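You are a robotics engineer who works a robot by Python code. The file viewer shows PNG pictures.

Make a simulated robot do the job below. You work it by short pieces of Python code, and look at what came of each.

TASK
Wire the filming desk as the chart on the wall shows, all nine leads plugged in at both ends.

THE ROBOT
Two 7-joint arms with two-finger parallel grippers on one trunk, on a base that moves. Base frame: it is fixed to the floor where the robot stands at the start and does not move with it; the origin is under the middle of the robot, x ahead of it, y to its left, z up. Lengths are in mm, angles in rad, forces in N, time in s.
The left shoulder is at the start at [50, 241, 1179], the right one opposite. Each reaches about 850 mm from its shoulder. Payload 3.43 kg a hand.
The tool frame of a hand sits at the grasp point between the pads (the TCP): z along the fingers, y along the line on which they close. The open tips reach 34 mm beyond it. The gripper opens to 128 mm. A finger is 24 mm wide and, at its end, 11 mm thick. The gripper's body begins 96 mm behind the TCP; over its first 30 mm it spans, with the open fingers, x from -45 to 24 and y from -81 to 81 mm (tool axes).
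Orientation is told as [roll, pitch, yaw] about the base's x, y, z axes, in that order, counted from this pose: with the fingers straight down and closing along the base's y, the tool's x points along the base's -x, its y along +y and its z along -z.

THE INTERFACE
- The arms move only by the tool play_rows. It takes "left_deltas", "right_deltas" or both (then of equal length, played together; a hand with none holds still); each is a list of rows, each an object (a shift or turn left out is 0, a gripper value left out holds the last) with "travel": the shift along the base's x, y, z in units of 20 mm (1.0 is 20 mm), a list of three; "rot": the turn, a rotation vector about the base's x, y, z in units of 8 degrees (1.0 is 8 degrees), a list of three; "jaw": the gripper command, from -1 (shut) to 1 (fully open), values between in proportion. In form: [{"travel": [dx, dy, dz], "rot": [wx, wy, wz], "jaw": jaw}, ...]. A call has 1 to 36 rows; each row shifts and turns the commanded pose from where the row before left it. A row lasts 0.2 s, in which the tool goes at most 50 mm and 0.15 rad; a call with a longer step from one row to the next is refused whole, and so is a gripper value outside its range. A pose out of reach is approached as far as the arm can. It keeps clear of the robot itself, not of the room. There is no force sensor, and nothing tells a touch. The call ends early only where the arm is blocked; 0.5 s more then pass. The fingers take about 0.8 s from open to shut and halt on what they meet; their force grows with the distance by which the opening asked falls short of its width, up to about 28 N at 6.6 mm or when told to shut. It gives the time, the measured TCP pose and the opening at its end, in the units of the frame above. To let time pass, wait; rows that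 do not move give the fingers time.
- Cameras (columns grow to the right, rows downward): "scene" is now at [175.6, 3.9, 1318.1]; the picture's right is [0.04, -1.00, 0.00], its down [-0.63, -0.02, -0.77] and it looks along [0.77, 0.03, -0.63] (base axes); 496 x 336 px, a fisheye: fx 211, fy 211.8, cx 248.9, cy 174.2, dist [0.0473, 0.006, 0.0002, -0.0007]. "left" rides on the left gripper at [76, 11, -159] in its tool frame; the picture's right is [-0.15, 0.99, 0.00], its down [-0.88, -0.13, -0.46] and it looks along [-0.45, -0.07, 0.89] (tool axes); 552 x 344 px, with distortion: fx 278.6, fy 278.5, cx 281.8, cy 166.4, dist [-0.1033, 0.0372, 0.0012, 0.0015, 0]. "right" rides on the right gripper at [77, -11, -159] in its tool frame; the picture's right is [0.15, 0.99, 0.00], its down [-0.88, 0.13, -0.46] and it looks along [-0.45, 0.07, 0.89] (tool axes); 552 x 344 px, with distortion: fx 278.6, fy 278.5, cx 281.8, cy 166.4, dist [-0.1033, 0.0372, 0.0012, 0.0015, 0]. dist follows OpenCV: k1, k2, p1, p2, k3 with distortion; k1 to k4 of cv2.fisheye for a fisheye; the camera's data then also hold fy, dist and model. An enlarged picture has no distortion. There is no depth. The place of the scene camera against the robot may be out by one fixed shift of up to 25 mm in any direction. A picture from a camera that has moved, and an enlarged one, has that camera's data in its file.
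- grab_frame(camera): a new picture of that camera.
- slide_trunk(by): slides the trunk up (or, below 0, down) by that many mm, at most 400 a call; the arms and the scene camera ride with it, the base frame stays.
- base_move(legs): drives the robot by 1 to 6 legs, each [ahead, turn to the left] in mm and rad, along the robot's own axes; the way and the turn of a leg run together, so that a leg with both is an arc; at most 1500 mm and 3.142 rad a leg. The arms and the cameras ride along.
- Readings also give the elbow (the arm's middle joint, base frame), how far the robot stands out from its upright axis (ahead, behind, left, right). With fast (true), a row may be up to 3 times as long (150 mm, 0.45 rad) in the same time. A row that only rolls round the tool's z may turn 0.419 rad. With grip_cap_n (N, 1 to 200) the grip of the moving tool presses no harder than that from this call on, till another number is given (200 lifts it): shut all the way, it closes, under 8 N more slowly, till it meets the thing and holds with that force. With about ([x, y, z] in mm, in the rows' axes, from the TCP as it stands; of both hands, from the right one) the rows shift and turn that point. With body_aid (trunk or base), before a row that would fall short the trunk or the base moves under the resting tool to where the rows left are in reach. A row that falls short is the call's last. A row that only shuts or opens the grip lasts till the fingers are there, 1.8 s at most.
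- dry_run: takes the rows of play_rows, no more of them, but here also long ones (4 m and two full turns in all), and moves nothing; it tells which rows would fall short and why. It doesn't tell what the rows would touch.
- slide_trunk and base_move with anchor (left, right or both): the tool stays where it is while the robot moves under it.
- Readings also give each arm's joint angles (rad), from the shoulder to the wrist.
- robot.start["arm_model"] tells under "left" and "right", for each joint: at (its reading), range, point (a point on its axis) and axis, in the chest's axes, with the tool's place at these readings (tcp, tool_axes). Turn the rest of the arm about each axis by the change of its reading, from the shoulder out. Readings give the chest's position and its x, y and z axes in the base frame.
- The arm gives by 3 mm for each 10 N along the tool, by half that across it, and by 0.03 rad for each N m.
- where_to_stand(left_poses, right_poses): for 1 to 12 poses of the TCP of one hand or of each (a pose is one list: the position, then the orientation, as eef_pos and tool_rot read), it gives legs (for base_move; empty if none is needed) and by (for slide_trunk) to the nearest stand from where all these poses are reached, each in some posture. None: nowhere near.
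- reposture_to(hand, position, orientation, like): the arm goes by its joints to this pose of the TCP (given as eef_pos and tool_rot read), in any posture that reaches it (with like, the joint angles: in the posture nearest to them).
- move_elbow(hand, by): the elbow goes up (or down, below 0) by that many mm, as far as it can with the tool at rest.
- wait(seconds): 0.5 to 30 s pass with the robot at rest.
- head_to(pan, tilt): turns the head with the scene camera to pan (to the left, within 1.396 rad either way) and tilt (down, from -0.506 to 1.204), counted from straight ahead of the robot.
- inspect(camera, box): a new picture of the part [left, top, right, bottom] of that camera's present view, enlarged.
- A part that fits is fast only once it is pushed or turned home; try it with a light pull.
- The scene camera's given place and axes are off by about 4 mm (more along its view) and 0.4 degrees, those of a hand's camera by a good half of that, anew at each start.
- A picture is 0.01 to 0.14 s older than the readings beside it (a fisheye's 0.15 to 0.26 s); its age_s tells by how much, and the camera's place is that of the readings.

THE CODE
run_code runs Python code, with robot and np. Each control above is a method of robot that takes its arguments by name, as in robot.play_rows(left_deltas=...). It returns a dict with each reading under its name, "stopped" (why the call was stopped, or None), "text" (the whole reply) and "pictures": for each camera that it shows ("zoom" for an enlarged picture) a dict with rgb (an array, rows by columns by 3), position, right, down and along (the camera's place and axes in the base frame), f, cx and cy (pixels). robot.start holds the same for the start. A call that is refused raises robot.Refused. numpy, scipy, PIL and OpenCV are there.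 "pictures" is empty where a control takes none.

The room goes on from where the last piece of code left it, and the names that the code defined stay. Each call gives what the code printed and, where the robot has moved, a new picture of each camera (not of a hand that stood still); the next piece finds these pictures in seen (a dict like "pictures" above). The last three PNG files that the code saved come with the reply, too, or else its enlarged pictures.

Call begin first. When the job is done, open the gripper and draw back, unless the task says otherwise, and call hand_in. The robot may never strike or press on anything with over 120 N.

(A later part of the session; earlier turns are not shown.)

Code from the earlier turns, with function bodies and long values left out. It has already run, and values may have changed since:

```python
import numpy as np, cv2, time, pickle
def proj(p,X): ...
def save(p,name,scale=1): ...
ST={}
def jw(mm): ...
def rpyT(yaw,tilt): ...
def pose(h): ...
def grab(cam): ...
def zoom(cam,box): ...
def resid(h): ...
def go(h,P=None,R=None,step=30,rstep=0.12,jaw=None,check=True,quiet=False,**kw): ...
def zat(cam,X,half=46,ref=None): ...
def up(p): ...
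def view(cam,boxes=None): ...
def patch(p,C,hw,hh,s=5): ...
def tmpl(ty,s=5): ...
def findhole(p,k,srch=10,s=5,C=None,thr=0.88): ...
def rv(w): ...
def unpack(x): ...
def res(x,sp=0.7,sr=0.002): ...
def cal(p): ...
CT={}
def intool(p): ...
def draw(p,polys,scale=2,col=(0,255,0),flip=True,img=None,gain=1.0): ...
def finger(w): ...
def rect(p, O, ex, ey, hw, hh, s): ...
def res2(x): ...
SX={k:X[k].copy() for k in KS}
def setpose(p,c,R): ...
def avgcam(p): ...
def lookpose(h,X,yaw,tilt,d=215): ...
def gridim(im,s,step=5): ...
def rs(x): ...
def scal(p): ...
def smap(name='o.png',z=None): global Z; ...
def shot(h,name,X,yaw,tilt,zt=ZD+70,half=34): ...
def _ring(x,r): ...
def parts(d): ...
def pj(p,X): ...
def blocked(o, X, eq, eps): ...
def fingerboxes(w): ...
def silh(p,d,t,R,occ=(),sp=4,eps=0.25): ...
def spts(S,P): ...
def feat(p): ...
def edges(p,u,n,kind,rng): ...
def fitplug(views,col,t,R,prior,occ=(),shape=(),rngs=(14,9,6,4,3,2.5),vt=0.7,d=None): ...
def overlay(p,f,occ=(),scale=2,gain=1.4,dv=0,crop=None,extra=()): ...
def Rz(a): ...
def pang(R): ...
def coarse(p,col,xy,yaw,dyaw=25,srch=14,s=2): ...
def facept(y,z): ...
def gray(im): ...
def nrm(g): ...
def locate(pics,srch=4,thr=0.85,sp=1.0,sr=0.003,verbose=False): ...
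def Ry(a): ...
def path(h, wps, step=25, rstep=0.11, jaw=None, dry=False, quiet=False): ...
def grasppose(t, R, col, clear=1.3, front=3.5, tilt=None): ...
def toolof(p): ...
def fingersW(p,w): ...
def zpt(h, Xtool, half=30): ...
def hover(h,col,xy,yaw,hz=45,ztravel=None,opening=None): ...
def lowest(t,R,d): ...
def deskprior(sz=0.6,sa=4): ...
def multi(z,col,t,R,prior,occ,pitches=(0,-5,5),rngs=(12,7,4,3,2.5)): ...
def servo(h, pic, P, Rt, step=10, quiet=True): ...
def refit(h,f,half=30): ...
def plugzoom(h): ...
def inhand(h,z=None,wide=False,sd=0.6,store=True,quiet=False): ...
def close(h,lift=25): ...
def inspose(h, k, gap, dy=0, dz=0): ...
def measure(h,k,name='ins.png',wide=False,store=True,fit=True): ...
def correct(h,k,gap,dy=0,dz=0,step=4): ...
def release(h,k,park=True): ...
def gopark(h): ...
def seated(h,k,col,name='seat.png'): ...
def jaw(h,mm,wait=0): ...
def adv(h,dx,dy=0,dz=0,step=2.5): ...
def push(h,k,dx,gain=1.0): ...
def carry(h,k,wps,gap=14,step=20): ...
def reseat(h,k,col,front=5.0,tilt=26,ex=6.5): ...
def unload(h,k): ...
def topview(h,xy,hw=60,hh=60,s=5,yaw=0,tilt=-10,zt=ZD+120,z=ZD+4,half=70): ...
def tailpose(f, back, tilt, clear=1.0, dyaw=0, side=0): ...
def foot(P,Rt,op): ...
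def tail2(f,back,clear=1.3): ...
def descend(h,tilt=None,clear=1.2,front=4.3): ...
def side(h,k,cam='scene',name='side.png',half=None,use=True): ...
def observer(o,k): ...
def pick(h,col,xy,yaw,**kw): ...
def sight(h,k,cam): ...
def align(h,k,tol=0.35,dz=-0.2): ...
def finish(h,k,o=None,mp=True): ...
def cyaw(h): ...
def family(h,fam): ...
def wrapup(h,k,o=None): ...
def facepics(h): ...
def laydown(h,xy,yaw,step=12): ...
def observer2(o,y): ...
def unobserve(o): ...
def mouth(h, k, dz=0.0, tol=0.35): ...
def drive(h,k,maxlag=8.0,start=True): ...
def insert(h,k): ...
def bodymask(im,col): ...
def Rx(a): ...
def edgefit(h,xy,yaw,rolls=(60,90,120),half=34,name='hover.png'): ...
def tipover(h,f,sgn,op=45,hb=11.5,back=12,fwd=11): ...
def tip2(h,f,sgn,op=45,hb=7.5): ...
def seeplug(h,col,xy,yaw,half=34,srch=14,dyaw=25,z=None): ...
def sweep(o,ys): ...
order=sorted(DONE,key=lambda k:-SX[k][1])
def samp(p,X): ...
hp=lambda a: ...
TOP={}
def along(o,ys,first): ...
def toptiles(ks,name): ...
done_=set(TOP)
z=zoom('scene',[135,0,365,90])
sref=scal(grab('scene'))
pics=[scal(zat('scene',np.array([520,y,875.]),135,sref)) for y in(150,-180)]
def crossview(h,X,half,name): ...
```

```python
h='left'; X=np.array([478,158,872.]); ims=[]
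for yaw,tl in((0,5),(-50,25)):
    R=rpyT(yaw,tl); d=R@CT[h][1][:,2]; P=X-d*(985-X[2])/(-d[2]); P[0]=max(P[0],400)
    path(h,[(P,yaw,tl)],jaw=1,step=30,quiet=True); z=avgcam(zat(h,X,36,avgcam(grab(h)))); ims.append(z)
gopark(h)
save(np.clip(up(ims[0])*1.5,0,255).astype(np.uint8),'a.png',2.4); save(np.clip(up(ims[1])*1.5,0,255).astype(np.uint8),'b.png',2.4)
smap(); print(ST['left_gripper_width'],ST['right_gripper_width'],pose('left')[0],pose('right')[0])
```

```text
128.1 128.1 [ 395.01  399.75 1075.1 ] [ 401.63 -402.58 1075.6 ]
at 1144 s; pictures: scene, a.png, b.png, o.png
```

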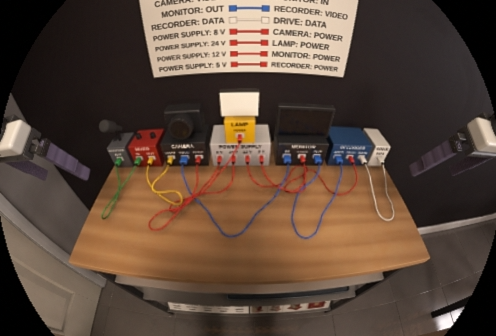

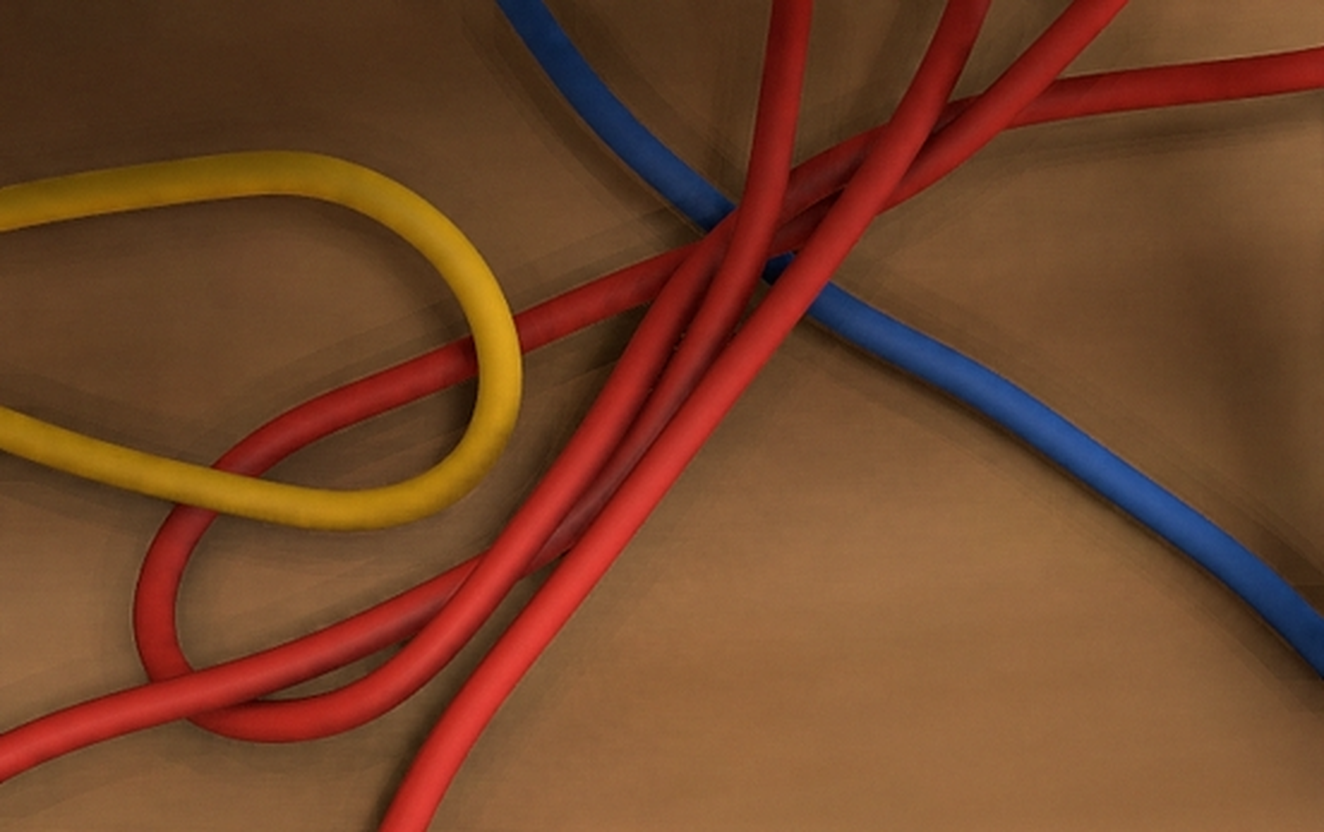

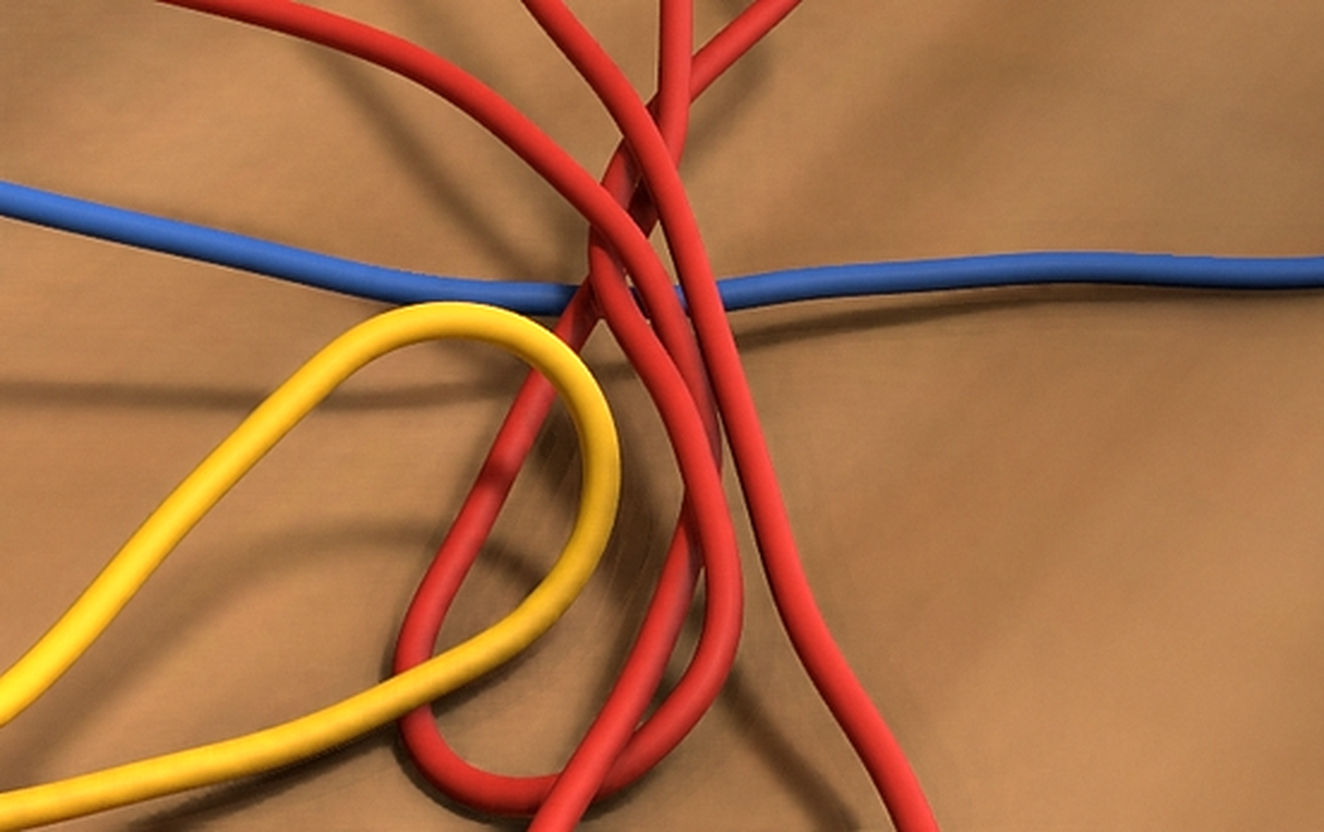

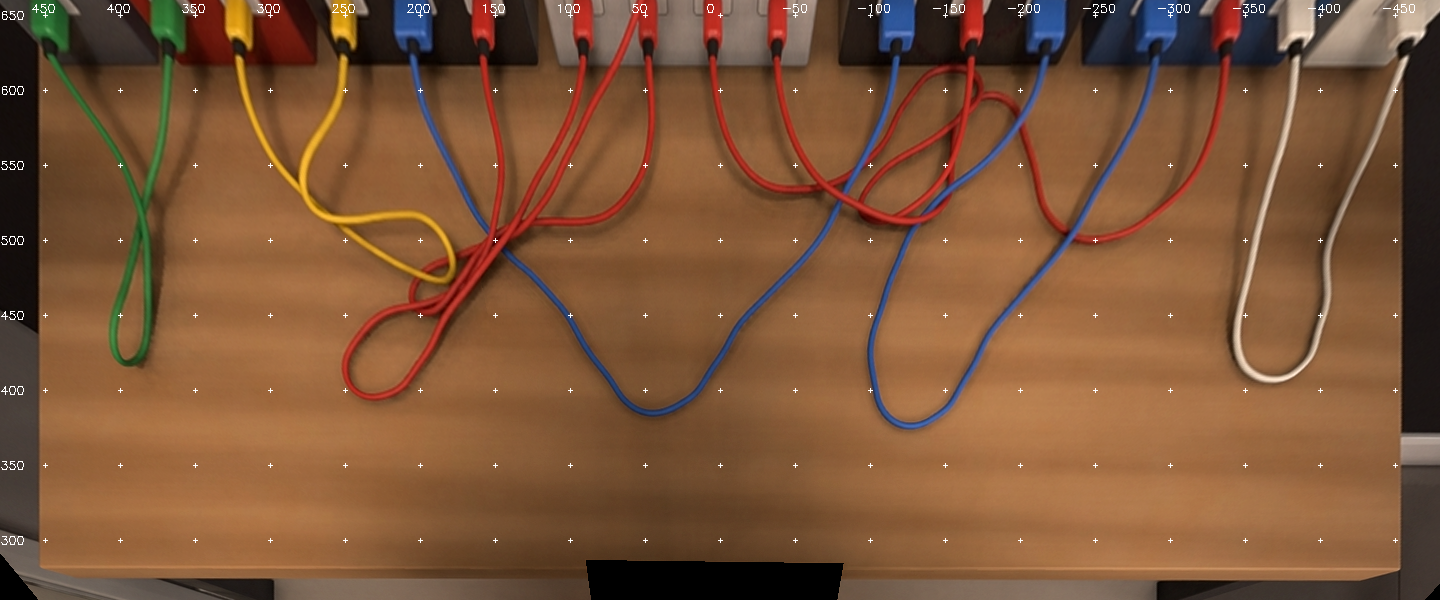

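Request:
hand_in()

```text
Handed in.
```

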